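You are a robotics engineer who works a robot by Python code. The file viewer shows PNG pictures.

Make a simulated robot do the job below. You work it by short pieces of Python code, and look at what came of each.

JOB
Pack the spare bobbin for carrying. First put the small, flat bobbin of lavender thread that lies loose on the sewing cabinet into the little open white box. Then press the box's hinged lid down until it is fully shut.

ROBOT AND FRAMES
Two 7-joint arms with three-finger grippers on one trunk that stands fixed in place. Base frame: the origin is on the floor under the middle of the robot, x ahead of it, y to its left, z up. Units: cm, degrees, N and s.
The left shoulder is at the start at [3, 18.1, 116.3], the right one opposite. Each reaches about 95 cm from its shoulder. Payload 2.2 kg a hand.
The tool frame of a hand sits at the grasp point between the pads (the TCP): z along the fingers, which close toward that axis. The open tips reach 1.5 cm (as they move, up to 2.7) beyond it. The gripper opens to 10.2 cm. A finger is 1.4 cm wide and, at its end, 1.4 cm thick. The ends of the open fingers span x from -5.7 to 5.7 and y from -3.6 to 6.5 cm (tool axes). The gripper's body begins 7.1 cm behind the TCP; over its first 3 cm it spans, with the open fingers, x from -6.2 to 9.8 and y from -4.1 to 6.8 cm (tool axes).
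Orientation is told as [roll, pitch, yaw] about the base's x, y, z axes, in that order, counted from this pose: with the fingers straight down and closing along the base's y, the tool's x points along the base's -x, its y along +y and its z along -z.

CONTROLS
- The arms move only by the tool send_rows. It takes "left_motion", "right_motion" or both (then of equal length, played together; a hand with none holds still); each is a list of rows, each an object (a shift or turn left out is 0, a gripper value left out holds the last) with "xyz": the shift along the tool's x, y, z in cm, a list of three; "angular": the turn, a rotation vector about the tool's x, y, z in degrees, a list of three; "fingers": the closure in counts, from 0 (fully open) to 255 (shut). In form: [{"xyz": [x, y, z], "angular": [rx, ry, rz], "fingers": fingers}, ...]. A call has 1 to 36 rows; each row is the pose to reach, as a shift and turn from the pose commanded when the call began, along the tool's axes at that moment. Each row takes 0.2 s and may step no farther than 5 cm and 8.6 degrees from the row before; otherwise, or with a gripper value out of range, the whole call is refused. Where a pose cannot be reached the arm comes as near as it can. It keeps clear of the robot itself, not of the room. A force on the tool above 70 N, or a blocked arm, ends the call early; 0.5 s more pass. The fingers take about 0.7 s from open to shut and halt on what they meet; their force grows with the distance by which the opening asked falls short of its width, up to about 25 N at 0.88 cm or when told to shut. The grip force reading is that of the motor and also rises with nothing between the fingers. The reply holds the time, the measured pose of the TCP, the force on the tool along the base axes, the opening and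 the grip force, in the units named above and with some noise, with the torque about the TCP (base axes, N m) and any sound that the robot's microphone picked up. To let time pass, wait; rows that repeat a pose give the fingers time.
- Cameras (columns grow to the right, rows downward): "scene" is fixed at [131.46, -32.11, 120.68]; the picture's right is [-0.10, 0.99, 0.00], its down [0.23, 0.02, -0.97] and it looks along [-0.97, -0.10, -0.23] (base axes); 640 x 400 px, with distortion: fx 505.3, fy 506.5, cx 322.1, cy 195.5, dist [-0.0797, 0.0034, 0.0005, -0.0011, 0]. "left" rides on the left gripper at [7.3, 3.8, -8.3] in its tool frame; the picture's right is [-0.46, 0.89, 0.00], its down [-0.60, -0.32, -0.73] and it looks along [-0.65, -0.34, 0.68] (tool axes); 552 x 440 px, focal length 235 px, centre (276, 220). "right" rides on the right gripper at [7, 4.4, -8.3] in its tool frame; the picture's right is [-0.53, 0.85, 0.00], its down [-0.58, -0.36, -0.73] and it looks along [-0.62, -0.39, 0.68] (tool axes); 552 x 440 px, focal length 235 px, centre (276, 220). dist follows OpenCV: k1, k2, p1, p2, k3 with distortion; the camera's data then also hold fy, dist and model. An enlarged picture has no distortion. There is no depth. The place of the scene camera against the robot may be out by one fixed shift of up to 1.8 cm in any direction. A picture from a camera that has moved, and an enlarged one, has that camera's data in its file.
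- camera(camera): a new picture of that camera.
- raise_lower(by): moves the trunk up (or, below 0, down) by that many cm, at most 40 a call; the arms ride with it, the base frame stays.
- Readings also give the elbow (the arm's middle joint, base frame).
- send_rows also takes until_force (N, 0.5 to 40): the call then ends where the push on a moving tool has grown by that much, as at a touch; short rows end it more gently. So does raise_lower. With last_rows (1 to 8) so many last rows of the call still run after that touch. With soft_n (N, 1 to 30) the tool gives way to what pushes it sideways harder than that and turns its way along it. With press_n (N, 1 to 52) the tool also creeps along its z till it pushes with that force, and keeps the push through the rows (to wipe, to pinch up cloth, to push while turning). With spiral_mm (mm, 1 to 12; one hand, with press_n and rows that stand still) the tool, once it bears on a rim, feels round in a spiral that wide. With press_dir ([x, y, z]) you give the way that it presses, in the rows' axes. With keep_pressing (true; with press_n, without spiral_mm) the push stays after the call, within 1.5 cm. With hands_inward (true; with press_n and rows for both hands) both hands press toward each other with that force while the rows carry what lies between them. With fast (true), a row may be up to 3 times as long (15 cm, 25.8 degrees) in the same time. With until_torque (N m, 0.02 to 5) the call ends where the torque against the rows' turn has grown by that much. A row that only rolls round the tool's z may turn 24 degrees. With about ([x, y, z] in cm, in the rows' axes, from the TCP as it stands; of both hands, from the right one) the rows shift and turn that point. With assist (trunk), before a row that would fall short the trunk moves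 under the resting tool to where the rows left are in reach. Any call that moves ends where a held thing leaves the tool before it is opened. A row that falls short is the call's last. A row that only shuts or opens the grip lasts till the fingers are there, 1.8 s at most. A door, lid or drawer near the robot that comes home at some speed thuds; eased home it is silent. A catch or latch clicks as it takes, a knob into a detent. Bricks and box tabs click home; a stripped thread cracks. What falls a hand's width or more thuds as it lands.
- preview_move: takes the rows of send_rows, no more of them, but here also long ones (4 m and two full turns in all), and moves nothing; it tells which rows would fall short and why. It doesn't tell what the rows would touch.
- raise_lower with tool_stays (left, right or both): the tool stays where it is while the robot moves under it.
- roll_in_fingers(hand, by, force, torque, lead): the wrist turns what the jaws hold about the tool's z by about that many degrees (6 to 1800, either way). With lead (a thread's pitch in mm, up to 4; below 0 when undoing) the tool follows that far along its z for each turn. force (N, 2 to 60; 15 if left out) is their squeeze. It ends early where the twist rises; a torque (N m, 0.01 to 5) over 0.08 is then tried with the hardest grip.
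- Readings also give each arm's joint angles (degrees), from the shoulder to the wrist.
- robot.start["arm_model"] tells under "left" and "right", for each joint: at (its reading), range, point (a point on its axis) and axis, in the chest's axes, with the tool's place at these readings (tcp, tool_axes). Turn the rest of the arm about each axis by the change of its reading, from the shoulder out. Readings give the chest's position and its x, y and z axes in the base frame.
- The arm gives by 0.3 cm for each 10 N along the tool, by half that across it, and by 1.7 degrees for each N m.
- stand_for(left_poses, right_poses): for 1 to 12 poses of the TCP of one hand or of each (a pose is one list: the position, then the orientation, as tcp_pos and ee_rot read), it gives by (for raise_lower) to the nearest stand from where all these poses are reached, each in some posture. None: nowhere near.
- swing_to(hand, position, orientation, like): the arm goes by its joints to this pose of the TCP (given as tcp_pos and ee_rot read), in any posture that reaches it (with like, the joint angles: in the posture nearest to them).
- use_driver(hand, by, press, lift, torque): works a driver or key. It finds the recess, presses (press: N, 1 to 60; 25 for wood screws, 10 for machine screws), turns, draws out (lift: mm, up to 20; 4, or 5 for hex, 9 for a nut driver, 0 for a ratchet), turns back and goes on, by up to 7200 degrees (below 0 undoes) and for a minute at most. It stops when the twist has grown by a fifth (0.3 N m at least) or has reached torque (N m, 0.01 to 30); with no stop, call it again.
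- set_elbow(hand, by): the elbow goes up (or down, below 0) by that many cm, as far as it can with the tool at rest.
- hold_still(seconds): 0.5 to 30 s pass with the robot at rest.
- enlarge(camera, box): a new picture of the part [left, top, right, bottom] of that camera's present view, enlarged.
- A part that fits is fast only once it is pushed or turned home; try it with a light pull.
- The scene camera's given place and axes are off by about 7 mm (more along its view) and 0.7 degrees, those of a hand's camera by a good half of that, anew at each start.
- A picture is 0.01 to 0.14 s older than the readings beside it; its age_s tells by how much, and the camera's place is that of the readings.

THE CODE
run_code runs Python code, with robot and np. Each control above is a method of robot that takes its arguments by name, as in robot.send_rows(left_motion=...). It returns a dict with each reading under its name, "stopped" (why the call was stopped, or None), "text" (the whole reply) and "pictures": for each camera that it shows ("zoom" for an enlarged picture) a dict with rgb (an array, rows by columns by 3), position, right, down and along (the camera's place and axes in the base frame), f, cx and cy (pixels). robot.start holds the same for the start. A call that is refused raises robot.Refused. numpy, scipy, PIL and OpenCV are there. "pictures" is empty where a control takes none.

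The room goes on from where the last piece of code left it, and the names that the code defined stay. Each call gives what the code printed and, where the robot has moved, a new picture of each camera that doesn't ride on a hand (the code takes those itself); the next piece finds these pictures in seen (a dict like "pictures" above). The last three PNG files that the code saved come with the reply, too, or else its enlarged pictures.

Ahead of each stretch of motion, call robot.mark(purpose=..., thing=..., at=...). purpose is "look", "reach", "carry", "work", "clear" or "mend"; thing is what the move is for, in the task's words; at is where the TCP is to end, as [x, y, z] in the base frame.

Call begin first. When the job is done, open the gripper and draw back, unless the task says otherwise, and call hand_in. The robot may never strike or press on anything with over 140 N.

Request:
begin()

```text
The code runs in /workdir/runs/start0.
t: 0.0
left_tcp_pos: [55.47, -4.89, 109.25]
left_ee_rot: [0.2, 0.0, 0.0]
left_contact_force: [-0.7, -0.6, 0.0]
left_torque: [0.02, -0.02, -0.03]
left_gripper_width: 9.99
left_grasp_force: 0.0
left_joint angles: [-27.3, 39.6, 8.0, 77.7, -19.6, 65.3, 37.2]
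left_elbow: [28.18, 14.12, 143.47]
right_tcp_pos: [38.7, -58.43, 107.19]
right_ee_rot: [0.1, 0.0, 0.0]
right_contact_force: [-0.3, 0.1, -0.1]
right_torque: [0.02, -0.02, 0.01]
right_gripper_width: 9.95
right_grasp_force: 0.1
right_joint angles: [43.0, 13.2, 7.0, 88.4, -17.0, 58.4, -35.7]
right_elbow: [13.69, -39.25, 145.25]
trunk travel left (down, up): [-24.7, 29.3]
chest position: [0.49, -0.19, 116.14]
chest axes: [[1.0, 0.0002, -0.0029], [-0.0002, 1.0, 0.002], [0.0029, -0.002, 1.0]]
at 0 s; pictures: scene
```

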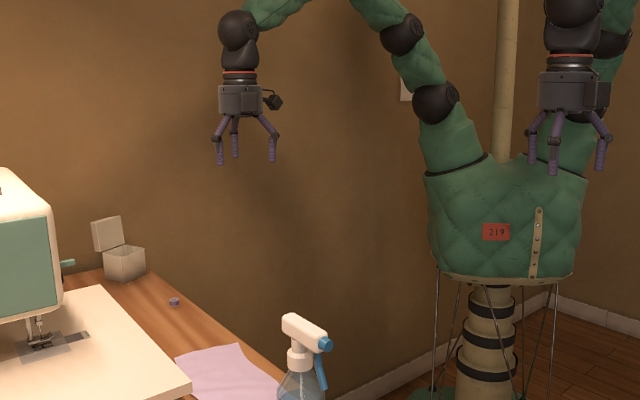

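```python
from PIL import Image
def save(p,name): Image.fromarray(p['rgb'].astype(np.uint8)).save(name)
print(robot.start.keys())
print(robot.start['pictures']['scene'].keys())
z1=robot.enlarge(camera='scene',box=[70,200,210,320])['pictures']['zoom']; save(z1,'z1.png')
r0=robot.camera(camera='right')['pictures']['right']; save(r0,'r0.png')
l0=robot.camera(camera='left')['pictures']['left']; save(l0,'l0.png')
for p in (z1,r0,l0): print({k:v for k,v in p.items() if k!='rgb'}, p['rgb'].shape)
print(robot.start['arm_model'])
```

```text
dict_keys(['stopped', 'text', 't', 'left_tcp_pos', 'left_ee_rot', 'left_contact_force', 'left_torque', 'left_gripper_width', 'left_grasp_force', 'left_joint angles', 'left_elbow', 'right_tcp_pos', 'right_ee_rot', 'right_contact_force', 'right_torque', 'right_gripper_width', 'right_grasp_force', 'right_joint angles', 'right_elbow', 'trunk travel left (down, up)', 'chest position', 'chest axes', 'pictures', 'arm_model'])
dict_keys(['position', 'right', 'down', 'along', 'f', 'cx', 'cy', 'fy', 'dist', 'model', 'age_s', 'rgb'])
{'position': array([131.46, -32.11, 120.68]), 'right': array([-0.105 ,  0.9945,  0.    ]), 'down': array([ 0.2291,  0.0242, -0.9731]), 'along': array([-0.9677, -0.1022, -0.2303]), 'f': 1634.2, 'cx': 919.2, 'cy': -14.7, 'age_s': 0.073} (397, 640, 3)
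{'position': array([ 31.81, -54.05, 115.33]), 'right': array([5.346e-01, 8.452e-01, 7.000e-04]), 'down': array([ 0.5767, -0.3653,  0.7307]), 'along': array([ 0.6178, -0.3902, -0.6827]), 'f': 234.7, 'cx': 276.0, 'cy': 220.0, 'age_s': 0.081} (440, 552, 3)
{'position': array([ 48.3 ,  -1.2 , 117.27]), 'right': array([ 4.649e-01,  8.853e-01, -3.000e-04]), 'down': array([ 0.605 , -0.3174,  0.7302]), 'along': array([ 0.6464, -0.3397, -0.6832]), 'f': 234.7, 'cx': 276.0, 'cy': 220.0, 'age_s': 0.086} (440, 552, 3)
{'left': {'at': [-27.33, 39.61, 8.03, 77.73, -19.59, 65.34, 37.23], 'range': [[-129.0, 129.0], [-84.0, 118.0], [-26.0, 95.0], [2.0, 147.0], [-164.0, 164.0], [-115.0, 115.0], [-172.0, 172.0]], 'point': [[2.71, 12.58, -15.62], [2.66, 18.36, 0.11], [13.22, 18.18, 15.56], [27.75, 14.5, 27.4], [37.72, 8.53, 26.11], [54.78, -4.42, 16.42], [54.81, -4.44, 9.42]], 'axis': [[-0.0027, 0.3448, 0.9387], [0.46, 0.8339, -0.305], [0.46, 0.8339, -0.305], [0.46, 0.8339, -0.305], [-0.7256, 0.551, 0.4122], [0.6049, 0.7963, 0.0005], [-0.0047, 0.0029, 1.0]], 'slides': [False, False, False, False, False, False, False], 'tcp': [54.89, -4.49, -6.43], 'tool_axes': [[-1.0, -0.0001, -0.0047], [-0.0001, 1.0, -0.0029], [0.0047, -0.0029, -1.0]]}, 'right': {'at': [42.99, 13.22, 7.0, 88.4, -17.04, 58.45, -35.71], 'range': [[-129.0, 129.0], [-84.0, 118.0], [-26.0, 95.0], [2.0, 147.0], [-164.0, 164.0], [-115.0, 115.0], [-172.0, 172.0]], 'point': [[2.71, -12.18, -15.57], [2.66, -17.89, 0.18], [5.75, -26.85, 16.32], [13.05, -38.83, 29.29], [21.61, -46.35, 26.66], [37.94, -58.07, 14.48], [37.98, -58.08, 7.48]], 'axis': [[0.0027, 0.341, -0.9401], [0.6811, 0.6876, 0.2514], [0.6811, 0.6876, 0.2514], [0.6811, 0.6876, 0.2514], [0.6947, -0.4986, -0.5185], [0.5835, 0.8121, 0.0009], [0.0051, -0.0025, -1.0]], 'slides':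 [False, False, False, False, False, False, False], 'tcp': [38.06, -58.12, -8.37], 'tool_axes': [[-1.0, -0.0002, -0.0051], [-0.0002, 1.0, -0.0025], [0.0051, -0.0025, -1.0]]}}
at 0 s; pictures: z1.png, r0.png, l0.png
```

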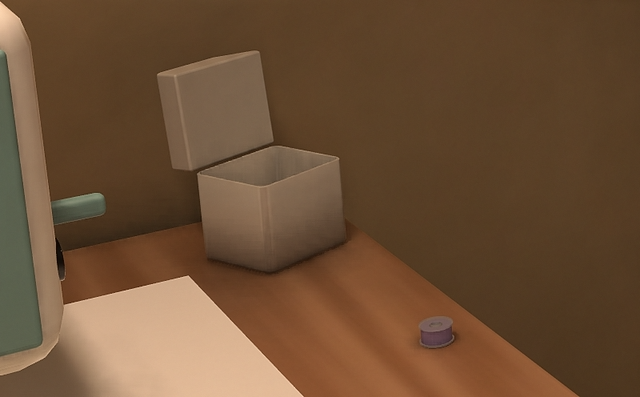

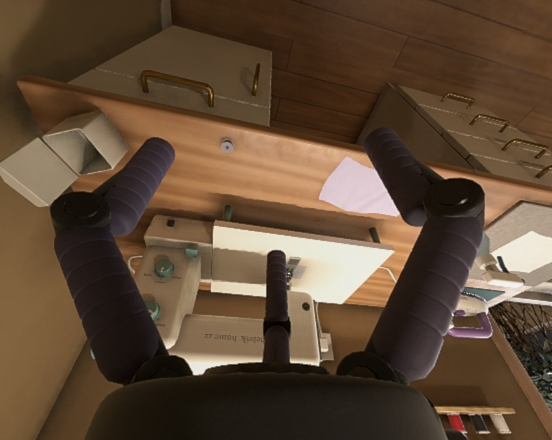

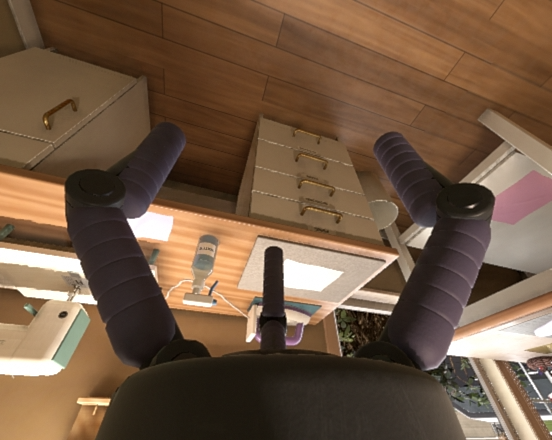

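```python
zb=robot.enlarge(camera='right',box=[0,90,150,210])['pictures']['zoom']; save(zb,'zb.png')
zc=robot.enlarge(camera='right',box=[187,113,267,177])['pictures']['zoom']; save(zc,'zc.png')
zs=robot.enlarge(camera='scene',box=[64,208,184,288])['pictures']['zoom']; save(zs,'zs.png')
for p in (zb,zc,zs): print({k:v for k,v in p.items() if k!='rgb'}, p['rgb'].shape)
```

```text
{'position': array([ 31.81, -54.05, 115.33]), 'right': array([5.346e-01, 8.452e-01, 7.000e-04]), 'down': array([ 0.5767, -0.3653,  0.7307]), 'along': array([ 0.6178, -0.3902, -0.6827]), 'f': 860.5, 'cx': 1012.0, 'cy': 476.7, 'age_s': 0.081} (440, 552, 3)
{'position': array([ 31.81, -54.05, 115.33]), 'right': array([5.346e-01, 8.452e-01, 7.000e-04]), 'down': array([ 0.5767, -0.3653,  0.7307]), 'along': array([ 0.6178, -0.3902, -0.6827]), 'f': 1613.4, 'cx': 612.9, 'cy': 735.6, 'age_s': 0.081} (440, 552, 3)
{'position': array([131.46, -32.11, 120.68]), 'right': array([-0.105 ,  0.9945,  0.    ]), 'down': array([ 0.2291,  0.0242, -0.9731]), 'along': array([-0.9677, -0.1022, -0.2303]), 'f': 2447.9, 'cx': 1295.5, 'cy': -60.7, 'age_s': 0.073} (397, 640, 3)
at 0 s; pictures: zb.png, zc.png, zs.png
```

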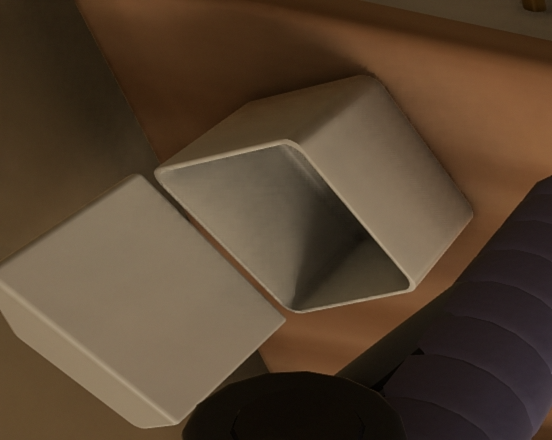

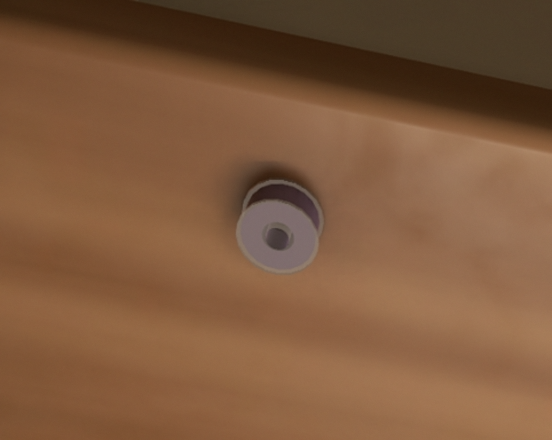

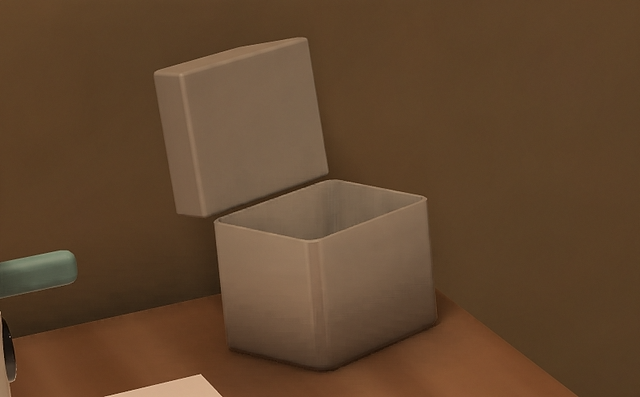

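```python
np.set_printoptions(precision=2,suppress=True)
def ray(p,u,v):
    d=p['along']+p['right']*(u-p['cx'])/p['f']+p['down']*(v-p['cy'])/p.get('fy',p['f'])
    return np.array(p['position'],float), d/np.linalg.norm(d)
def tri(*obs):
    A=np.zeros((3,3));b=np.zeros(3);rs=[]
    for p,u,v in obs:
        o,d=ray(p,u,v);M=np.eye(3)-np.outer(d,d);A+=M;b+=M@o;rs.append((o,M))
    X=np.linalg.solve(A,b)
    return X,[round(float(np.linalg.norm(M@(X-o))),2) for o,M in rs]
def proj(p,X):
    d=np.array(X)-p['position']; z=d@p['along']
    return np.array([p['cx']+p['f']*(d@p['right'])/z, p['cy']+p.get('fy',p['f'])*(d@p['down'])/z])
def onz(p,u,v,z):
    o,d=ray(p,u,v); return o+d*(z-o[2])/d[2]
pts={'A':((215,220),(293,312)),'B':((315,242),(415,288)),'C':((428,197),(293,140)),'D':((332,179),(155,170)),
'Bbot':((328,371),(474,214)),'Cbot':((438,321),(368,73)),
'lidlowA':((203,217),(285,320)),'lidlowD':((328,172),(139,174)),'lidtopA':((183,73),(178,424)),'lidtopD':((305,38),(-3,268)),'lidtopAback':((154,72),(140,427))}
for k,(a,b) in pts.items(): print(k,*tri((zs,*a),(zb,*b)))
print('bobbin top',*tri((z1,436,324),(zc,278,236)))
```

```text
A [ 33.98 -91.38  84.17] [0.96, 0.96]
B [ 36.07 -85.74  84.12] [1.02, 1.02]
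C [ 29.99 -83.46  84.07] [0.97, 0.97]
D [ 27.84 -89.1   84.05] [0.96, 0.96]
Bbot [ 36.04 -85.85  78.04] [1.06, 1.06]
Cbot [ 29.8  -83.73  77.91] [1.06, 1.06]
lidlowA [ 34.   -91.92  84.31] [0.97, 0.97]
lidlowD [ 27.63 -89.39  84.35] [0.99, 0.99]
lidtopA [ 33.85 -92.07  90.95] [0.9, 0.9]
lidtopD [ 27.51 -89.73  90.73] [0.79, 0.79]
lidtopAback [ 33.17 -93.83  90.74] [0.9, 0.9]
bobbin top [ 44.67 -71.16  78.9 ] [0.93, 0.93]
at 0 s; pictures: none, as the robot has not moved
```

```python
zg=robot.enlarge(camera='scene',box=[165,65,335,175])['pictures']['zoom']; save(zg,'zg.png')
zl=robot.enlarge(camera='scene',box=[470,65,640,185])['pictures']['zoom']; save(zl,'zl.png')
zr=robot.enlarge(camera='right',box=[0,0,360,400])['pictures']['zoom']; save(zr,'zr.png')
for p in (zg,zl,zr): print({k:v for k,v in p.items() if k!='rgb'}, p['rgb'].shape)
print(proj(zg,robot.start['right_tcp_pos']),proj(zl,robot.start['left_tcp_pos']))
```

```text
{'position': array([131.46, -32.11, 120.68]), 'right': array([-0.1 ,  0.99,  0.  ]), 'down': array([ 0.23,  0.02, -0.97]), 'along': array([-0.97, -0.1 , -0.23]), 'f': 1798.3, 'cx': 579.7, 'cy': 469.6, 'age_s': 0.073} (397, 640, 3)
{'position': array([131.46, -32.11, 120.68]), 'right': array([-0.1 ,  0.99,  0.  ]), 'down': array([ 0.23,  0.02, -0.97]), 'along': array([-0.97, -0.1 , -0.23]), 'f': 1600.3, 'cx': -441.5, 'cy': 430.2, 'age_s': 0.073} (397, 640, 3)
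{'position': array([ 31.81, -54.05, 115.33]), 'right': array([0.53, 0.85, 0.  ]), 'down': array([ 0.58, -0.37,  0.73]), 'along': array([ 0.62, -0.39, -0.68]), 'f': 258.1, 'cx': 303.6, 'cy': 242.0, 'age_s': 0.081} (440, 552, 3)
[270.41 304.73] [322.81 307.47]
at 0 s; pictures: zg.png, zl.png, zr.png
```

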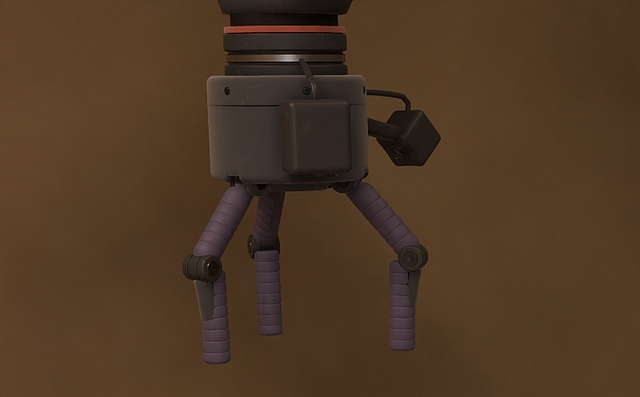

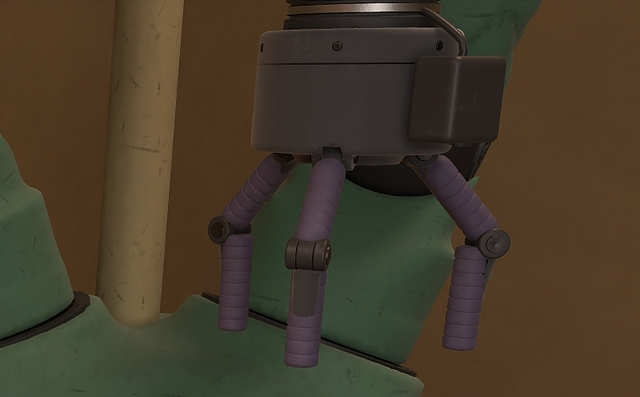

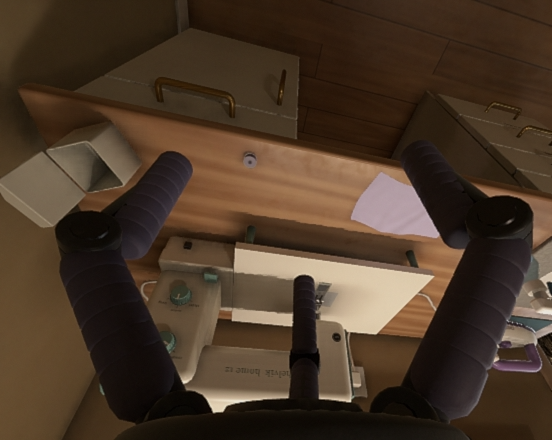

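```python
from scipy.spatial.transform import Rotation as Rot
from scipy.optimize import least_squares
R0=np.diag([-1.,1,-1])
def Rof(rpy): return Rot.from_euler('xyz',rpy,degrees=True).as_matrix()@R0
st=robot.start
def tips(pos,rpy,r=5.7,z=1.5):
    R=Rof(rpy); return [np.array(pos)+R@np.array([r*np.cos(a),r*np.sin(a),z]) for a in np.radians([90,210,330])]
TR=tips(st['right_tcp_pos'],st['right_ee_rot']); TL=tips(st['left_tcp_pos'],st['left_ee_rot'])
def adj(p,x):
    q=dict(p); Rr=Rot.from_rotvec(np.radians(x[3:6])).as_matrix()
    q['position']=p['position']+x[:3]
    for k in('right','down','along'): q[k]=Rr@p[k]
    return q
def res(x):
    r=[]
    for X,uv in zip(TR,[(402,349),(217,361),(270,333)]): r+=list((proj(adj(zg,x),X)-uv)/3)
    for X,uv in zip(TL,[(459,348),(302,364),(233,329)]): r+=list((proj(adj(zl,x),X)-uv)/3)
    for k,(a,b) in pts.items():
        r.append(signed(adj(zs,x),a,adj(zb,x[6:]),b)/0.2)
    r.append(signed(adj(z1,x),(436,324),adj(zc,x[6:]),(278,236))/0.1)
    r+=list(x[:3]/1.2)+list(x[3:6]/0.5)+list(x[6:9]/0.3)+list(x[9:]/0.3)
    return np.array(r)
def signed(p,a,q,b):
    o1,d1=ray(p,*a);o2,d2=ray(q,*b);n=np.cross(d1,d2);return (o1-o2)@n/np.linalg.norm(n)
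s=least_squares(res,np.zeros(12)); xs=s.x; print(xs, s.fun)
for k,(a,b) in pts.items(): print(k,*tri((adj(zs,xs),*a),(adj(zb,xs[6:]),*b)))
print('bobbin top',*tri((adj(z1,xs),436,324),(adj(zc,xs[6:]),278,236)))
print('bobbin bot',*tri((adj(z1,xs),437,340),(adj(zc,xs[6:]),283,215)))
for nm,uv in dict(corner=(20,90),edge=(300,147),edge2=(540,203),endedge=(45,140)).items(): print(nm,onz(zr,*uv,77.5))
print('endedge', onz(zb,75,0,77.5), onz(zb,268,368,77.5))
print('baseboard',onz(zr,190,28,0),onz(zr,187,0,0))
for nm,uv in dict(mbase=(168,238),mbase2=(160,268),ext=(236,243),ext2=(435,272)).items(): print(nm,onz(zr,*uv,85))
```

```text
[ 1.26 -0.5   0.51 -0.45  0.15  0.22 -0.03  0.13  0.05  0.09  0.07  0.  ] [-0.59 -0.44  0.24  0.23  0.13 -0.17 -0.22 -0.2   0.03  0.52  0.56 -0.16
  0.04 -0.66  0.01  0.17 -0.72 -0.62 -0.08 -0.17  0.06  1.37  0.17  0.17
  1.05 -0.41  0.43 -0.9   0.3   0.44 -0.09  0.43  0.17  0.29  0.24  0.01]
A [ 34.04 -92.72  84.18] [0.0, 0.0]
B [ 36.18 -86.91  84.15] [0.07, 0.07]
C [ 29.99 -84.59  84.12] [0.0, 0.0]
D [ 27.76 -90.41  84.06] [0.02, 0.02]
Bbot [ 36.14 -86.97  78.05] [0.07, 0.07]
Cbot [ 29.81 -84.81  77.95] [0.06, 0.06]
lidlowA [ 34.07 -93.27  84.32] [0.01, 0.01]
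lidlowD [ 27.55 -90.71  84.35] [0.02, 0.02]
lidtopA [ 33.9  -93.52  91.01] [0.01, 0.01]
lidtopD [ 27.39 -91.17  90.78] [0.14, 0.14]
lidtopAback [ 33.2  -95.33  90.8 ] [0.02, 0.02]
bobbin top [ 44.85 -71.95  79.02] [0.01, 0.01]
bobbin bot [ 44.85 -71.97  77.97] [0.0, 0.0]
corner [ 21.31 -91.54  77.5 ]
edge [ 47.63 -64.68  77.5 ]
edge2 [ 80.52 -33.09  77.5 ]
endedge [ 26.14 -96.57  77.5 ]
endedge [ 21.94 -92.57  77.5 ] [  35.85 -106.47   77.5 ]
baseboard [ 23.25 -95.15   0.  ] [ 17.95 -90.26   0.  ]
mbase [ 46.14 -90.24  85.  ]
mbase2 [ 50.64 -98.7   85.  ]
ext [ 53.22 -81.39  85.  ]
ext2 [ 80.4  -54.17  85.  ]
at 0 s; pictures: none, as the robot has not moved
```

```python
import cv2
sc=adj(robot.start['pictures']['scene'],xs)
def und(u,v):
    K=np.array([[505.3,0,322.1],[0,506.5,195.5],[0,0,1]]);q=cv2.undistortPoints(np.array([[[u,v]]],float),K,np.array([-0.0797,0.0034,0.0005,-0.0011,0]),P=K);return q[0,0]
print('wall foot',onz(sc,*und(380,396),0),onz(sc,*und(430,368),0),onz(sc,*und(545,306),0))
last=robot.start
def cur(r=None):
    r=r or last; return np.array(r['right_tcp_pos'],float),Rof(r['right_ee_rot'])
def row(p0,Ra,p,R,f=None):
    d={'xyz':[float(v) for v in Ra.T@(np.array(p)-p0)],'angular':[float(v) for v in np.degrees(Rot.from_matrix(Ra.T@R).as_rotvec())]}
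    if f is not None: d['fingers']=int(round(f))
    return d
def lean(yaw,tilt,toward):
    a=np.radians(toward); ax=np.cross([0,0,1],[np.cos(a),np.sin(a),0])
    return Rot.from_rotvec(ax*np.radians(tilt)).as_matrix()@Rof([0,0,yaw])
def rpy(R): return Rot.from_matrix(R@R0.T).as_euler('xyz',degrees=True)
p0,Ra=cur()
Rg=lean(-20,0,0); pg=np.array([44.85,-71.95,80.8])
print(robot.preview_move(right_motion=[row(p0,Ra,pg+[0,0,8],Rg),row(p0,Ra,pg,Rg)])['text'])
for t,tw in((12,110),(15,110),(18,110),(21,110),(18,90),(22,90)):
    R=lean(-20,t,tw); tip=np.array([32,-89,80.5]); p=tip-2.7*R[:,2]
    print(t,tw,robot.preview_move(right_motion=[row(p0,Ra,pg,Rg),row(p0,Ra,p-8*R[:,2],R),row(p0,Ra,p,R)])['text'])
for t,tw in((25,110),(30,110),(35,110),(35,90),(40,90)):
    R=lean(-20,t,tw); tip=np.array([29.5,-96.5,89]); p=tip-2.7*R[:,2]
    print(t,tw,robot.preview_move(right_motion=[row(p0,Ra,pg,Rg),row(p0,Ra,p-8*R[:,2],R),row(p0,Ra,p,R)])['text'])
```

```text
wall foot [-41.59 -29.68   0.  ] [-63.32  -8.23   0.  ] [-129.23   60.68    0.  ]
every row is in reach
12 110 every row is in reach
15 110 every row is in reach
18 110 every row is in reach
21 110 every row is in reach
18 90 every row is in reach
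22 90 every row is in reach
25 110 every row is in reach
30 110 every row is in reach
35 110 every row is in reach
35 90 every row is in reach
40 90 every row is in reach
at 0 s; pictures: scene
```

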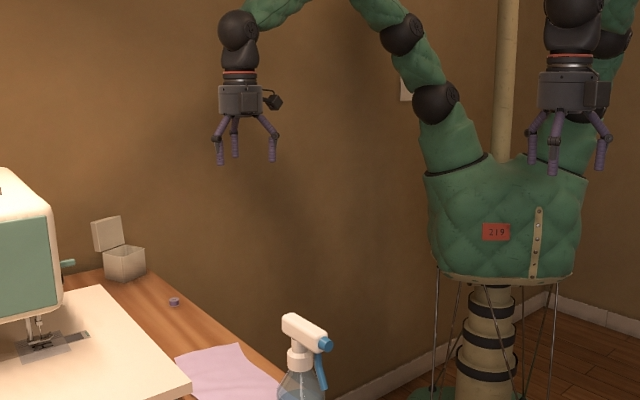

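```python
for t,tw in ((0,110),(5,110),(8,110),(10,110),(12,70),(15,70)):
    R=lean(-20,t,tw); tip=np.array([32,-89,80.5]); p=tip-2.7*R[:,2]
    print(t,tw,robot.preview_move(right_motion=[row(p0,Ra,pg,Rg),row(p0,Ra,p-8*R[:,2],R),row(p0,Ra,p,R)])['text'])
def handpts(w,ext=2.7):
    P=[]; r=w/2+0.7
    for a in np.radians([90,210,330]):
        e=np.array([np.cos(a),np.sin(a),0]);t=np.array([-np.sin(a),np.cos(a),0]);z=np.array([0,0,1.])
        for h in np.arange(0,5.01,0.25):
            for b in np.radians(np.arange(0,360,30)): P.append(e*(r+0.7*np.cos(b))+t*0.7*np.sin(b)+z*(ext-h))
        for h in np.arange(2.3,4.6,0.25):
            for s_ in(-.45,.45): P.append(e*(r+0.7+0.45*(h-2.3)/2.2)+t*s_+z*(ext-h))
        for b in np.radians(np.arange(0,360,20)):
            for s_ in(-.9,0,.9): P.append(e*(r+0.7+0.75*np.cos(b))+t*s_+z*(ext-5+0.75*np.sin(b)))
        for u in np.linspace(0,1,10):
            c=(e*(r+.7)+z*(ext-5))*(1-u)+u*(e*2.9-z*7.1)
            for b in np.radians(np.arange(0,360,45)): P.append(c+e*0.8*np.cos(b)+t*0.8*np.sin(b))
    for h in np.arange(7.1,13,1):
        for b in np.radians(np.arange(0,360,10)): P.append([4.3*np.cos(b),4.3*np.sin(b),-h])
    for x in (-4.5,-6.2):
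        for y in(-1.9,1.9):
            for h in(7.6,11): P.append([x,y,-h])
    return np.array(P)
def sdbox(q,h):
    d=np.abs(q)-h; return np.linalg.norm(np.maximum(d,0),axis=1)+np.minimum(d.max(1),0)
def clear(Pw,c=np.array([32,-88.65,84.1]),ang=69.7,hw=(3.2,3.42)):
    a=np.radians(ang);B=np.array([[np.cos(a),np.sin(a),0],[-np.sin(a),np.cos(a),0],[0,0,1]])
    q=(Pw-c)@B.T
    d2=np.abs(sdbox(q[:,:2],np.array(hw)-0.08))-0.08
    dz=q[:,2]
    dw=np.where(dz>0,np.hypot(np.maximum(d2,0),dz),np.maximum(d2,dz))
    dl=sdbox(q-[-hw[0]-0.4-1,0,3.5],np.array([1,3.55,3.3]))
    return dw.min(),dl.min()
from scipy.optimize import minimize
H=handpts(2.7)
for yaw in (-65,-50,-35,-20,-5,10,25,40):
  out=[]
  for zt in(81,80.5,80.1):
    R=lean(yaw,12,100)
    f=lambda x:-min(clear(H@R.T+np.array([32+x[0],-88.65+x[1],zt])-2.7*R[:,2]))
    o=minimize(f,[0,-0.4],method='Nelder-Mead',options=dict(initial_simplex=[[0,-.4],[.2,-.4],[0,-.1]])); out.append((zt,o.x.round(2),round(-o.fun,2)))
  print(yaw,out)
```

```text
0 110 right hand would fall short: row 2, 3 (row 2: the arm is stretched; short by 9.5 cm and 0.0 degrees; no clear posture reaches the last pose from here; it does with the tool turned by [-27.0, -13.0, 0.0] degrees about the base axes; with assist the robot looks for a place from which the rows are in reach)
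5 110 right hand would fall short: row 2, 3 (row 2: the arm is stretched; short by 2.9 cm and 1.0 degrees; no clear posture reaches the last pose from here; it does with the tool turned by [-27.0, -13.0, 0.0] degrees about the base axes; with assist the robot looks for a place from which the rows are in reach)
8 110 right hand would fall short: row 3 (row 3: the arm is stretched; short by 3.8 cm and 0.0 degrees; no clear posture reaches the last pose from here; it does with the tool turned by [-28.0, 10.0, -3.0] degrees about the base axes; with assist the robot looks for a place from which the rows are in reach)
10 110 every row is in reach
12 70 right hand would fall short: row 3 (row 3: the arm is stretched; short by 2.0 cm and 0.0 degrees; the last pose is in reach with the trunk moved by -10.0 cm; with assist the robot looks for a place from which the rows are in reach)
15 70 every row is in reach
-65 [(81, array([ 0.33, -0.35]), np.float64(0.22)), (80.5, array([ 0.43, -0.47]), np.float64(0.14)), (80.1, array([ 0.07, -0.44]), np.float64(-0.04))]
-50 [(81, array([ 0.18, -0.61]), np.float64(0.11)), (80.5, array([ 0.08, -0.67]), np.float64(0.02)), (80.1, array([ 0.17, -0.54]), np.float64(-0.04))]
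-35 [(81, array([-0.02, -0.47]), np.float64(-0.03)), (80.5, array([-0.03, -0.9 ]), np.float64(0.06)), (80.1, array([-0.25, -0.68]), np.float64(-0.04))]
-20 [(81, array([ 0.14, -0.51]), np.float64(-0.04)), (80.5, array([ 0.09, -0.49]), np.float64(-0.04)), (80.1, array([ 0.03, -0.47]), np.float64(-0.04))]
-5 [(81, array([-0.4 ,  0.05]), np.float64(-0.06)), (80.5, array([ 0.29, -0.97]), np.float64(-0.0)), (80.1, array([ 0.1 , -0.32]), np.float64(-0.06))]
10 [(81, array([ 0.01, -0.56]), np.float64(0.07)), (80.5, array([ 0.14, -0.4 ]), np.float64(-0.04)), (80.1, array([ 0.22, -0.71]), np.float64(-0.04))]
25 [(81, array([ 0.15, -0.31]), np.float64(0.18)), (80.5, array([ 0.08, -0.4 ]), np.float64(0.01)), (80.1, array([ 0.1, -0.4]), np.float64(-0.01))]
40 [(81, array([ 0.39, -0.05]), np.float64(0.41)), (80.5, array([ 0.31, -0.32]), np.float64(0.14)), (80.1, array([ 0.23, -0.38]), np.float64(0.01))]
at 0 s; pictures: scene
```

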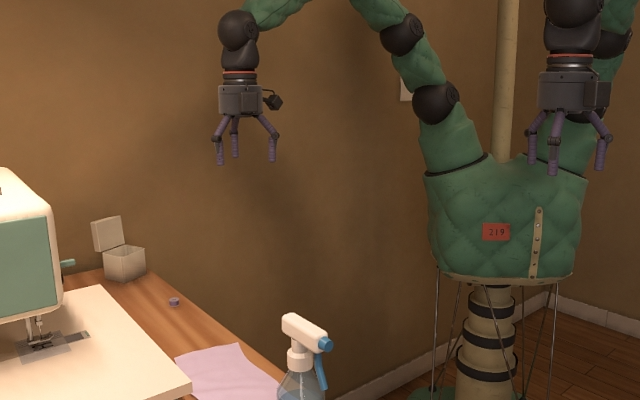

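```python
H=handpts(2.55)
for t,tw in ((11,110),(14,110),(17,110),(13,90),(16,90),(19,90)):
 for yaw in (-65,-20,10,25,32,40,48):
  out=[]
  for zt in(82,81.5,81,80.5):
    R=lean(yaw,t,tw); HR=H@R.T
    f=lambda x:-min(clear(HR+np.array([32+x[0],-88.65+x[1],zt])-2.7*R[:,2]))
    g=min(((f([a,b]),a,b) for a in np.arange(-.6,.9,.3) for b in np.arange(-1.2,.7,.3)))
    x0=np.array(g[1:])
    o=minimize(f,x0,method='Nelder-Mead',options=dict(initial_simplex=[x0,x0+[.1,0],x0+[0,.1]],xatol=.02,fatol=.01)); out.append(f"{zt}:{o.x.round(2)} {-o.fun:.2f}")
  print(t,tw,yaw,' | '.join(out))
```

```text
11 110 -65 82:[ 0.6  -0.22] 0.49 | 81.5:[ 0.64 -0.31] 0.42 | 81:[ 0.43 -0.31] 0.35 | 80.5:[ 0.73 -0.5 ] 0.27
11 110 -20 82:[-0.04 -0.74] 0.63 | 81.5:[-0.02 -0.85] 0.54 | 81:[ 0.21 -0.82] 0.28 | 80.5:[ 0.37 -0.84] 0.11
11 110 10 82:[ 0.01 -0.31] 0.36 | 81.5:[-0.26 -0.29] 0.28 | 81:[-0.52 -0.29] 0.19 | 80.5:[ 0.08 -0.59] 0.11
11 110 25 82:[ 0.02 -0.04] 0.44 | 81.5:[ 0.11 -0.15] 0.37 | 81:[ 0.29 -0.3 ] 0.30 | 80.5:[ 0.03 -0.42] 0.09
11 110 32 82:[0.15 0.06] 0.52 | 81.5:[ 0.23 -0.04] 0.45 | 81:[ 0.33 -0.16] 0.38 | 80.5:[ 0.1 -0.3] 0.14
11 110 40 82:[0.35 0.18] 0.60 | 81.5:[0.38 0.05] 0.52 | 81:[ 0.42 -0.08] 0.45 | 80.5:[ 0.5  -0.33] 0.26
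11 110 48 82:[ 0.43 -0.01] 0.57 | 81.5:[ 0.45 -0.09] 0.50 | 81:[ 0.54 -0.19] 0.43 | 80.5:[ 0.61 -0.29] 0.35
14 110 -65 82:[ 0.62 -0.3 ] 0.45 | 81.5:[ 0.67 -0.4 ] 0.36 | 81:[ 0.69 -0.49] 0.28 | 80.5:[ 0.68 -0.57] 0.21
14 110 -20 82:[ 0.01 -0.84] 0.56 | 81.5:[ 0.05 -0.96] 0.46 | 81:[ 0.11 -1.09] 0.36 | 80.5:[ 0.21 -1.22] 0.11
14 110 10 82:[-0.21 -0.3 ] 0.30 | 81.5:[-0.21 -0.39] 0.21 | 81:[-0.56 -0.35] 0.13 | 80.5:[ 0.03 -0.65] 0.02
14 110 25 82:[ 0.1  -0.15] 0.38 | 81.5:[ 0.28 -0.31] 0.29 | 81:[ 0.03 -0.31] 0.21 | 80.5:[ 0.32 -0.63] 0.00
14 110 32 82:[ 0.21 -0.05] 0.46 | 81.5:[ 0.25 -0.15] 0.38 | 81:[ 0.34 -0.27] 0.30 | 80.5:[ 0.05 -0.3 ] -0.01
14 110 40 82:[0.36 0.03] 0.54 | 81.5:[ 0.41 -0.08] 0.46 | 81:[ 0.47 -0.2 ] 0.36 | 80.5:[ 0.6  -0.49] 0.14
14 110 48 82:[ 0.46 -0.08] 0.53 | 81.5:[ 0.5  -0.18] 0.45 | 81:[ 0.55 -0.28] 0.37 | 80.5:[ 0.69 -0.5 ] 0.20
17 110 -65 82:[ 0.49 -0.32] 0.40 | 81.5:[ 0.5  -0.43] 0.30 | 81:[ 0.68 -0.59] 0.21 | 80.5:[ 0.7 -0.7] 0.09
17 110 -20 82:[ 0.05 -0.94] 0.49 | 81.5:[ 0.11 -1.07] 0.38 | 81:[ 0.06 -1.17] 0.27 | 80.5:[ 0.1 -1.3] 0.01
17 110 10 82:[-0.57 -0.26] 0.22 | 81.5:[ 0.04 -0.59] 0.12 | 81:[-0.22 -0.6 ] 0.03 | 80.5:[-0.5  -0.33] -0.03
17 110 25 82:[ 0.26 -0.29] 0.32 | 81.5:[-0.  -0.3] 0.22 | 81:[ 0.02 -0.41] 0.13 | 80.5:[ 0.44 -0.63] 0.01
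17 110 32 82:[ 0.24 -0.15] 0.40 | 81.5:[ 0.28 -0.26] 0.30 | 81:[ 0.3 -0.3] 0.12 | 80.5:[-0.3  0. ] -0.04
17 110 40 82:[ 0.41 -0.03] 0.48 | 81.5:[ 0.49 -0.09] 0.38 | 81:[ 0.6 -0.3] 0.13 | 80.5:[ 0.64 -0.66] 0.04
17 110 48 82:[ 0.5  -0.17] 0.48 | 81.5:[ 0.57 -0.29] 0.39 | 81:[ 0.62 -0.4 ] 0.30 | 80.5:[ 0.76 -0.69] 0.07
13 90 -65 82:[ 0.64 -0.36] 0.40 | 81.5:[ 0.35 -0.35] 0.31 | 81:[ 0.67 -0.56] 0.22 | 80.5:[ 0.6 -0.6] 0.10
13 90 -20 82:[-0.01 -0.89] 0.53 | 81.5:[-0.29 -0.89] 0.43 | 81:[-0.28 -1.01] 0.32 | 80.5:[-0.29 -1.19] 0.15
13 90 10 82:[-0.28 -0.31] 0.28 | 81.5:[-0.56 -0.31] 0.19 | 81:[ 0.07 -0.64] 0.09 | 80.5:[-0.27 -0.62] -0.01
13 90 25 82:[-0.26 -0.04] 0.37 | 81.5:[ 0.2  -0.31] 0.29 | 81:[ 0.02 -0.33] 0.20 | 80.5:[-0.25 -0.35] 0.01
13 90 32 82:[ 0.03 -0.  ] 0.45 | 81.5:[ 0.08 -0.11] 0.37 | 81:[ 0.22 -0.25] 0.29 | 80.5:[-0.25 -0.35] 0.03
13 90 40 82:[0.22 0.09] 0.59 | 81.5:[ 0.29 -0.02] 0.51 | 81:[ 0.32 -0.12] 0.43 | 80.5:[ 0.04 -0.33] 0.13
13 90 48 82:[ 0.31 -0.09] 0.48 | 81.5:[ 0.51 -0.26] 0.39 | 81:[ 0.37 -0.3 ] 0.31 | 80.5:[ 0.3 -0.4] 0.16
16 90 -65 82:[ 0.37 -0.37] 0.34 | 81.5:[ 0.04 -0.35] 0.23 | 81:[ 0.69 -0.7 ] 0.13 | 80.5:[ 0.33 -0.6 ] 0.01
16 90 -20 82:[-0.22 -0.91] 0.45 | 81.5:[ 0.07 -1.14] 0.33 | 81:[ 0.04 -1.25] 0.22 | 80.5:[-0.6 -1.2] -0.00
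16 90 10 82:[-0.57 -0.33] 0.19 | 81.5:[ 0.07 -0.68] 0.08 | 81:[ 0.03 -0.32] -0.03 | 80.5:[-0.58 -0.31] -0.04
16 90 25 82:[ 0.05 -0.27] 0.29 | 81.5:[-0.21 -0.29] 0.19 | 81:[ 0.32 -0.59] 0.09 | 80.5:[ 0.05 -0.61] -0.02
16 90 32 82:[ 0.28 -0.21] 0.38 | 81.5:[ 0.31 -0.33] 0.28 | 81:[ 0.06 -0.33] 0.18 | 80.5:[-0.21 -0.34] 0.00
16 90 40 82:[ 0.24 -0.03] 0.51 | 81.5:[ 0.31 -0.15] 0.42 | 81:[ 0.33 -0.34] 0.25 | 80.5:[ 0.36 -0.59] 0.02
16 90 48 82:[ 0.41 -0.22] 0.42 | 81.5:[ 0.38 -0.31] 0.33 | 81:[ 0.33 -0.39] 0.24 | 80.5:[ 0.3 -0.6] 0.03
19 90 -65 82:[ 0.04 -0.34] 0.28 | 81.5:[ 0.36 -0.58] 0.17 | 81:[ 0.07 -0.59] 0.06 | 80.5:[ 0.32 -0.6 ] -0.02
19 90 -20 82:[ 0.01 -1.12] 0.35 | 81.5:[ 0.05 -1.27] 0.22 | 81:[-0.5 -1.2] 0.08 | 80.5:[-0.27 -0.9 ] -0.03
19 90 10 82:[ 0.08 -0.68] 0.11 | 81.5:[-0.3 -0.6] 0.01 | 81:[ 0.28 -0.9 ] -0.02 | 80.5:[ 0.29 -0.91] -0.03
19 90 25 82:[-0.23 -0.29] 0.21 | 81.5:[ 0.3  -0.61] 0.09 | 81:[ 0.  -0.6] -0.01 | 80.5:[-0.54 -0.61] -0.06
19 90 32 82:[ 0.23 -0.31] 0.30 | 81.5:[ 0.09 -0.38] 0.19 | 81:[ 0.1 -0.4] 0.04 | 80.5:[ 0.6 -0.6] -0.04
19 90 40 82:[ 0.15 -0.11] 0.44 | 81.5:[ 0.38 -0.31] 0.34 | 81:[ 0.63 -0.29] 0.09 | 80.5:[ 0.  -0.3] -0.02
19 90 48 82:[ 0.36 -0.31] 0.36 | 81.5:[ 0.14 -0.34] 0.25 | 81:[ 0.63 -0.64] 0.14 | 80.5:[ 0.31 -0.6 ] -0.00
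at 0 s; pictures: none, as the robot has not moved
```

```python
from scipy.spatial.transform import Slerp
def sm(u): return u*u*(3-2*u)
def slerp(Ra,Rb,u): return Ra@Rot.from_rotvec(Rot.from_matrix(Ra.T@Rb).as_rotvec()*u).as_matrix()
cmd=list(cur())
def show(r):
    print({k:r[k] for k in r if k.startswith('right') or k in('t','stopped','chest position')})
    print([l for l in r['text'].split('\n') if not l.startswith(('left_','right_','chest','t:'))])
def play(poses,**kw):
    global last,cmd
    rows=[row(cmd[0],cmd[1],*q) for q in poses]
    last=robot.send_rows(right_motion=rows,**kw)
    cmd=list(cur()) if (last['stopped'] or 'press_n' in kw or 'soft_n' in kw) else [np.array(poses[-1][0],float),poses[-1][1]]
    show(last); return last
def line(p,R,n,f0=None,f1=None):
    return [(cmd[0]+(np.array(p)-cmd[0])*sm(i/n),slerp(cmd[1],R,sm(i/n)),None if f1 is None else f0+(f1-f0)*sm(i/n)) for i in range(1,n+1)]
robot.mark(purpose='reach',thing='bobbin of lavender thread',at=[44.85,-71.95,80.8])
play(line([44.85,-71.95,86.5],Rg,11,0,135))
r1=robot.camera(camera='right')['pictures']['right']; save(r1,'r1.png')
print(proj(r1,[44.85,-71.95,79]),proj(r1,[32,-88.6,84]))
```

```text
{'stopped': None, 't': 3.6, 'right_tcp_pos': [44.82, -71.89, 86.73], 'right_ee_rot': [-0.2, 0.1, -20.1], 'right_contact_force': [0.8, 0.0, -0.3], 'right_torque': [0.03, -0.02, 0.01], 'right_gripper_width': 4.67, 'right_grasp_force': 0.2, 'right_joint angles': [51.6, 52.9, 3.0, 50.5, -14.8, 58.2, -25.4], 'right_elbow': [23.0, -48.57, 125.07], "right joints allow a turn about the tool's z of": [190.0, -140.0], 'chest position': [0.37, -0.38, 116.19]}
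["right joints allow a turn about the tool's z of: [190.0, -140.0]", 'trunk travel left (down, up): [-24.7, 29.3]']
[275.18 136.11] [  3.24 235.57]
at 4 s; pictures: scene, r1.png
```

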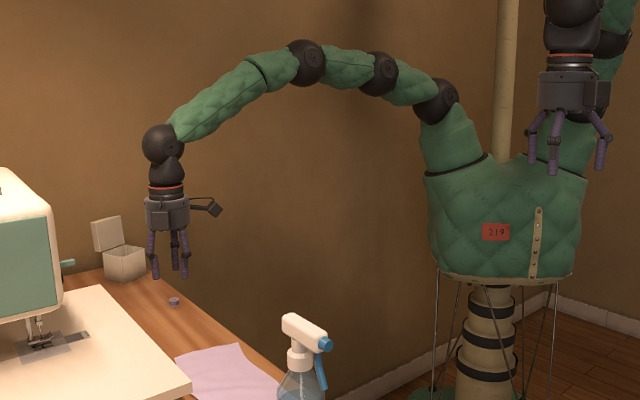

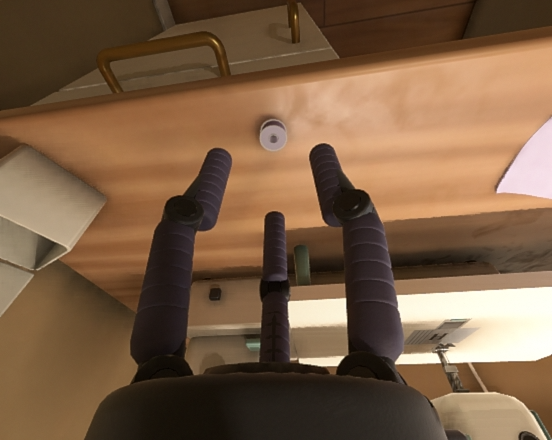

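```python
zc1=robot.enlarge(camera='right',box=[228,98,320,171])['pictures']['zoom']; save(zc1,'zc1.png')
zs1=robot.enlarge(camera='scene',box=[105,235,233,315])['pictures']['zoom']; save(zs1,'zs1.png')
zb1=robot.enlarge(camera='right',box=[0,135,190,287])['pictures']['zoom']; save(zb1,'zb1.png')
for T in tips(last['right_tcp_pos'],last['right_ee_rot'],4.67/2+.7,2.7): print(T,proj(adj(zs1,xs),T),proj(r1,T))
print(proj(adj(zs1,xs),[44.85,-71.95,79]))
```

```text
[ 45.86 -69.05  84.02] [399.37 212.05] [323.28 152.6 ]
[ 46.76 -74.23  84.03] [263.53 216.02] [276.62 214.51]
[ 41.82 -72.42  84.04] [357.01 170.86] [223.93 156.12]
[348.06 316.29]
at 4 s; pictures: zc1.png, zs1.png, zb1.png
```

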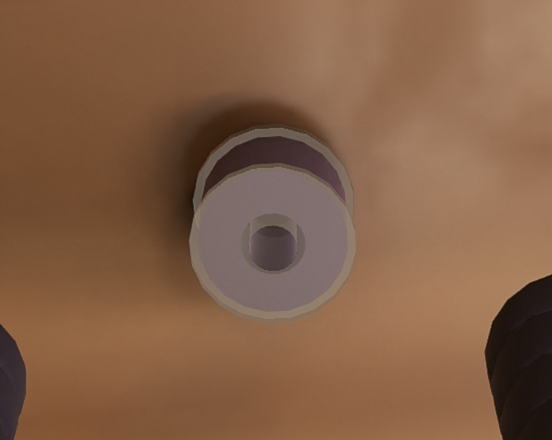

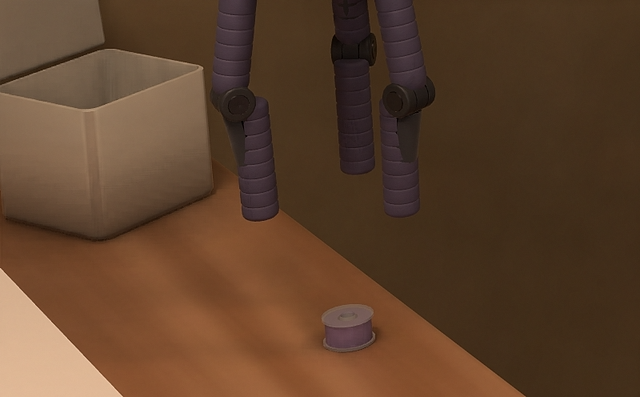

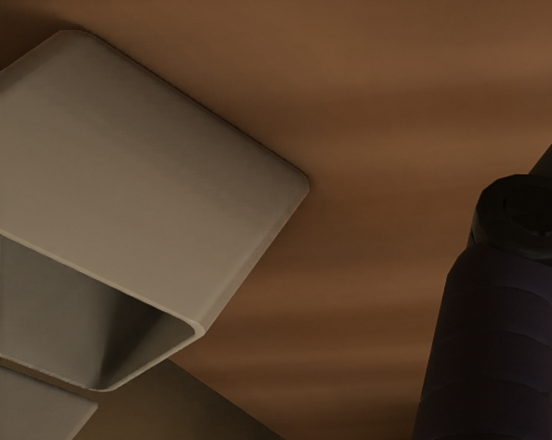

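```python
X,e=tri((adj(zs1,xs),347,316),(zc1,273,243));print(X,e)
Xb,e=tri((adj(zs1,xs),349,341),(zc1,273,199));print(Xb,e)
print(np.linalg.norm(onz(zc1,190,243,X[2])-onz(zc1,356,243,X[2])))
print('B',tri((adj(zs1,xs),89,110),(zc1 and zb1,205,332)),'Bbot',tri((adj(zs1,xs),102,239),(zb1,310,183)),'Cbot',tri((adj(zs1,xs),214,192),(zb1,75,28)))
print('A',tri((adj(zs,xs),215,220),(zb1,100,392)),'lidA',tri((adj(zs,xs),203,217),(zb1,98,405)))
```

```text
[ 44.83 -72.08  79.03] [0.07, 0.07]
[ 44.81 -72.08  77.93] [0.06, 0.06]
2.014204565983428
B (array([ 36.31, -86.91,  84.27]), [0.06, 0.06]) Bbot (array([ 36.18, -87.05,  78.17]), [0.11, 0.11]) Cbot (array([ 29.99, -84.79,  78.03]), [0.17, 0.17])
A (array([ 34.07, -92.71,  84.23]), [0.04, 0.04]) lidA (array([ 34.13, -93.24,  84.4 ]), [0.06, 0.06])
at 4 s; pictures: none, as the robot has not moved
```

```python
off=cmd[0]-np.array(last['right_tcp_pos']); print(off)
robot.mark(purpose='reach',thing='bobbin of lavender thread',at=[44.83,-72.03,80.85])
play(line(np.array([44.83,-72.03,80.87])+off,Rg,7,135,160),until_force=5)
r2=robot.camera(camera='right')['pictures']['right']; save(r2,'r2.png')
zs2=robot.enlarge(camera='scene',box=[120,255,227,322])['pictures']['zoom']; save(zs2,'zs2.png')
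```

```text
[ 0.03 -0.06 -0.23]
{'stopped': None, 't': 6.6, 'right_tcp_pos': [44.88, -72.24, 80.88], 'right_ee_rot': [0.1, -0.1, -20.2], 'right_contact_force': [0.5, -0.2, 0.3], 'right_torque': [0.0, 0.03, 0.0], 'right_gripper_width': 3.69, 'right_grasp_force': 0.0, 'right_joint angles': [52.9, 60.1, 2.9, 45.3, -14.2, 56.0, -26.5], 'right_elbow': [24.04, -49.15, 120.42], "right joints allow a turn about the tool's z of": [200.0, -140.0], 'chest position': [0.37, -0.39, 116.19]}
["right joints allow a turn about the tool's z of: [200.0, -140.0]", 'trunk travel left (down, up): [-24.7, 29.3]']
at 7 s; pictures: scene, r2.png, zs2.png
```

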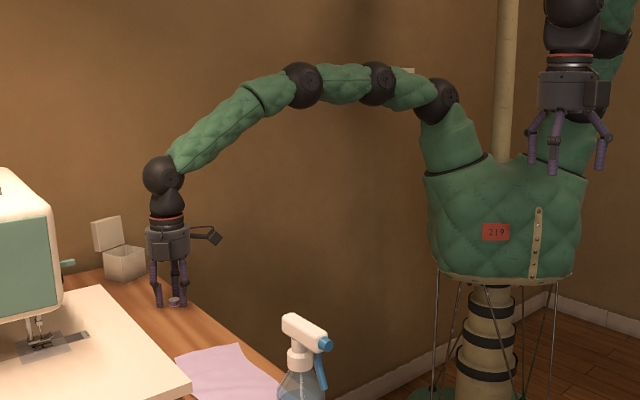

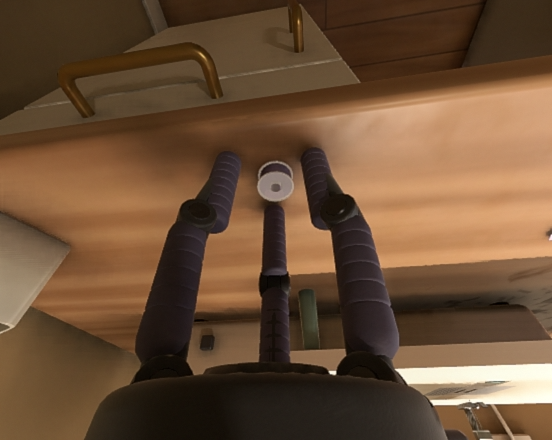

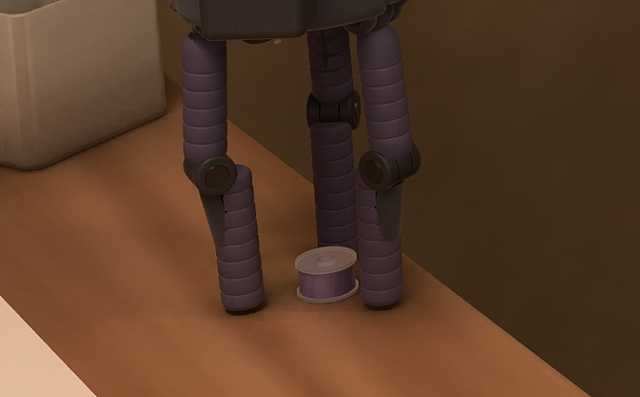

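```python
p=cmd[0]+[-0.02,0.15,-0.08]
play([(p,Rg,178),(p,Rg,194),(p,Rg,206),(p,Rg,217)])
r3=robot.enlarge(camera='right',box=[200,120,350,240])['pictures']['zoom']; save(r3,'r3.png')
zs3=robot.enlarge(camera='scene',box=[120,255,227,322])['pictures']['zoom']; save(zs3,'zs3.png')
```

```text
{'stopped': None, 't': 8.0, 'right_tcp_pos': [44.66, -72.04, 80.69], 'right_ee_rot': [-0.2, 0.0, -20.1], 'right_contact_force': [-0.2, -0.4, 1.5], 'right_mean force': [-0.16, -0.06, 0.71], 'right_torque': [0.01, -0.01, -0.02], 'right_gripper_width': 1.7, 'right_grasp_force': 11.5, 'right_joint angles': [52.8, 59.6, 3.4, 46.1, -14.7, 55.2, -25.9], 'right_elbow': [23.95, -48.99, 120.55], "right joints allow a turn about the tool's z of": [200.0, -140.0], 'chest position': [0.36, -0.38, 116.19]}
["right joints allow a turn about the tool's z of: [200.0, -140.0]", 'trunk travel left (down, up): [-24.7, 29.3]']
at 8 s; pictures: scene, r3.png, zs3.png
```

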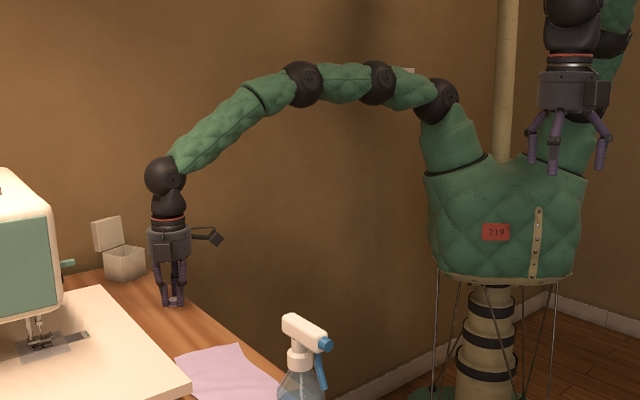

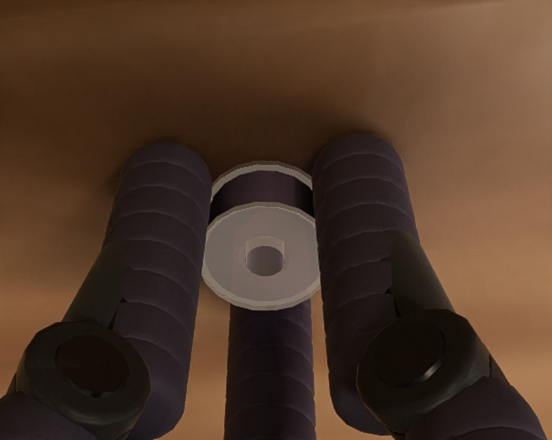

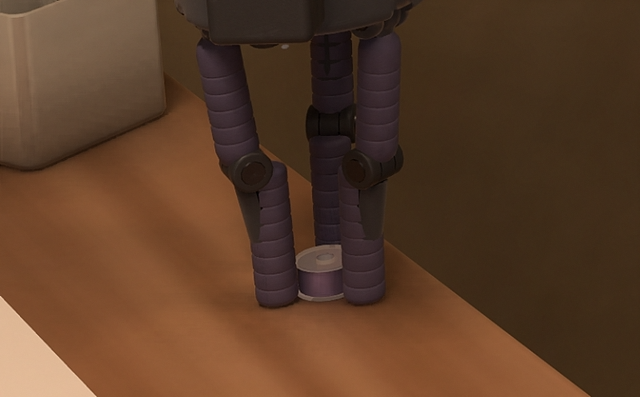

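```python
Rp=lean(-20,13.5,108); tipf=np.array([32.15,-89.7,81.0]); pf=tipf-2.7*Rp[:,2]; pa=pf-4.8*Rp[:,2]
def bez(P,u):
    P=[np.array(q,float) for q in P]
    while len(P)>1: P=[a*(1-u)+b*u for a,b in zip(P[:-1],P[1:])]
    return P[0]
n=16
C=[cmd[0],cmd[0]+[0,0,13],pa-5*Rp[:,2]+[2,2,0],pa]
poses=[(bez(C,sm(i/n)),slerp(Rg,Rp,sm(np.clip((i/n-.15)/.7,0,1))),None) for i in range(1,n+1)]
H2=handpts(2.0)
for q in poses: print(q[0],np.round(clear(H2@q[1].T+q[0]),2))
pv=robot.preview_move(right_motion=[row(*cmd,*q) for q in poses]+[row(*cmd,pf,Rp)])['text'];print(pv)
if pv.startswith('every'):
    robot.mark(purpose='carry',thing='bobbin of lavender thread',at=[float(v) for v in pf])
    play(poses)
    r4=robot.camera(camera='right')['pictures']['right']; save(r4,'r4.png')
    zb4=robot.enlarge(camera='right',box=[170,80,380,248])['pictures']['zoom']; save(zb4,'zb4.png')
    zs4=robot.enlarge(camera='scene',box=[55,195,199,285])['pictures']['zoom']; save(zs4,'zs4.png')
```

```text
[ 44.84 -71.94  80.99] [13.47 19.58]
[ 44.78 -72.01  82.16] [13.78 19.5 ]
[ 44.56 -72.25  83.82] [14.22 19.19]
[ 44.07 -72.8   85.71] [14.02 18.65]
[ 43.24 -73.75  87.55] [13.08 17.86]
[ 42.04 -75.12  89.16] [11.55 16.77]
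[ 40.54 -76.85  90.37] [ 9.78 15.42]
[ 38.84 -78.82  91.12] [ 7.91 13.24]
[ 37.1  -80.88  91.41] [ 6.16 10.79]
[ 35.47 -82.84  91.29] [4.81 8.32]
[ 34.09 -84.56  90.84] [3.94 6.18]
[ 33.02 -85.94  90.21] [3.21 4.48]
[ 32.3  -86.94  89.52] [2.33 3.27]
[ 31.87 -87.58  88.89] [1.72 2.51]
[ 31.67 -87.93  88.45] [1.43 2.12]
[ 31.61 -88.03  88.29] [1.34 2.  ]
every row is in reach
{'stopped': None, 't': 11.6, 'right_tcp_pos': [31.45, -87.95, 88.65], 'right_ee_rot': [-10.9, -7.9, -19.3], 'right_contact_force': [-0.3, 0.0, 0.4], 'right_torque': [0.02, 0.02, -0.01], 'right_gripper_width': 1.7, 'right_grasp_force': 11.5, 'right_joint angles': [66.9, 55.6, -0.2, 41.8, -11.1, 50.9, -43.1], 'right_elbow': [16.0, -52.74, 122.25], "right joints allow a turn about the tool's z of": [210.0, -120.0], 'chest position': [0.32, -0.43, 116.19]}
["right joints allow a turn about the tool's z of: [210.0, -120.0]", 'trunk travel left (down, up): [-24.7, 29.3]']
at 12 s; pictures: scene, r4.png, zb4.png, zs4.png
```

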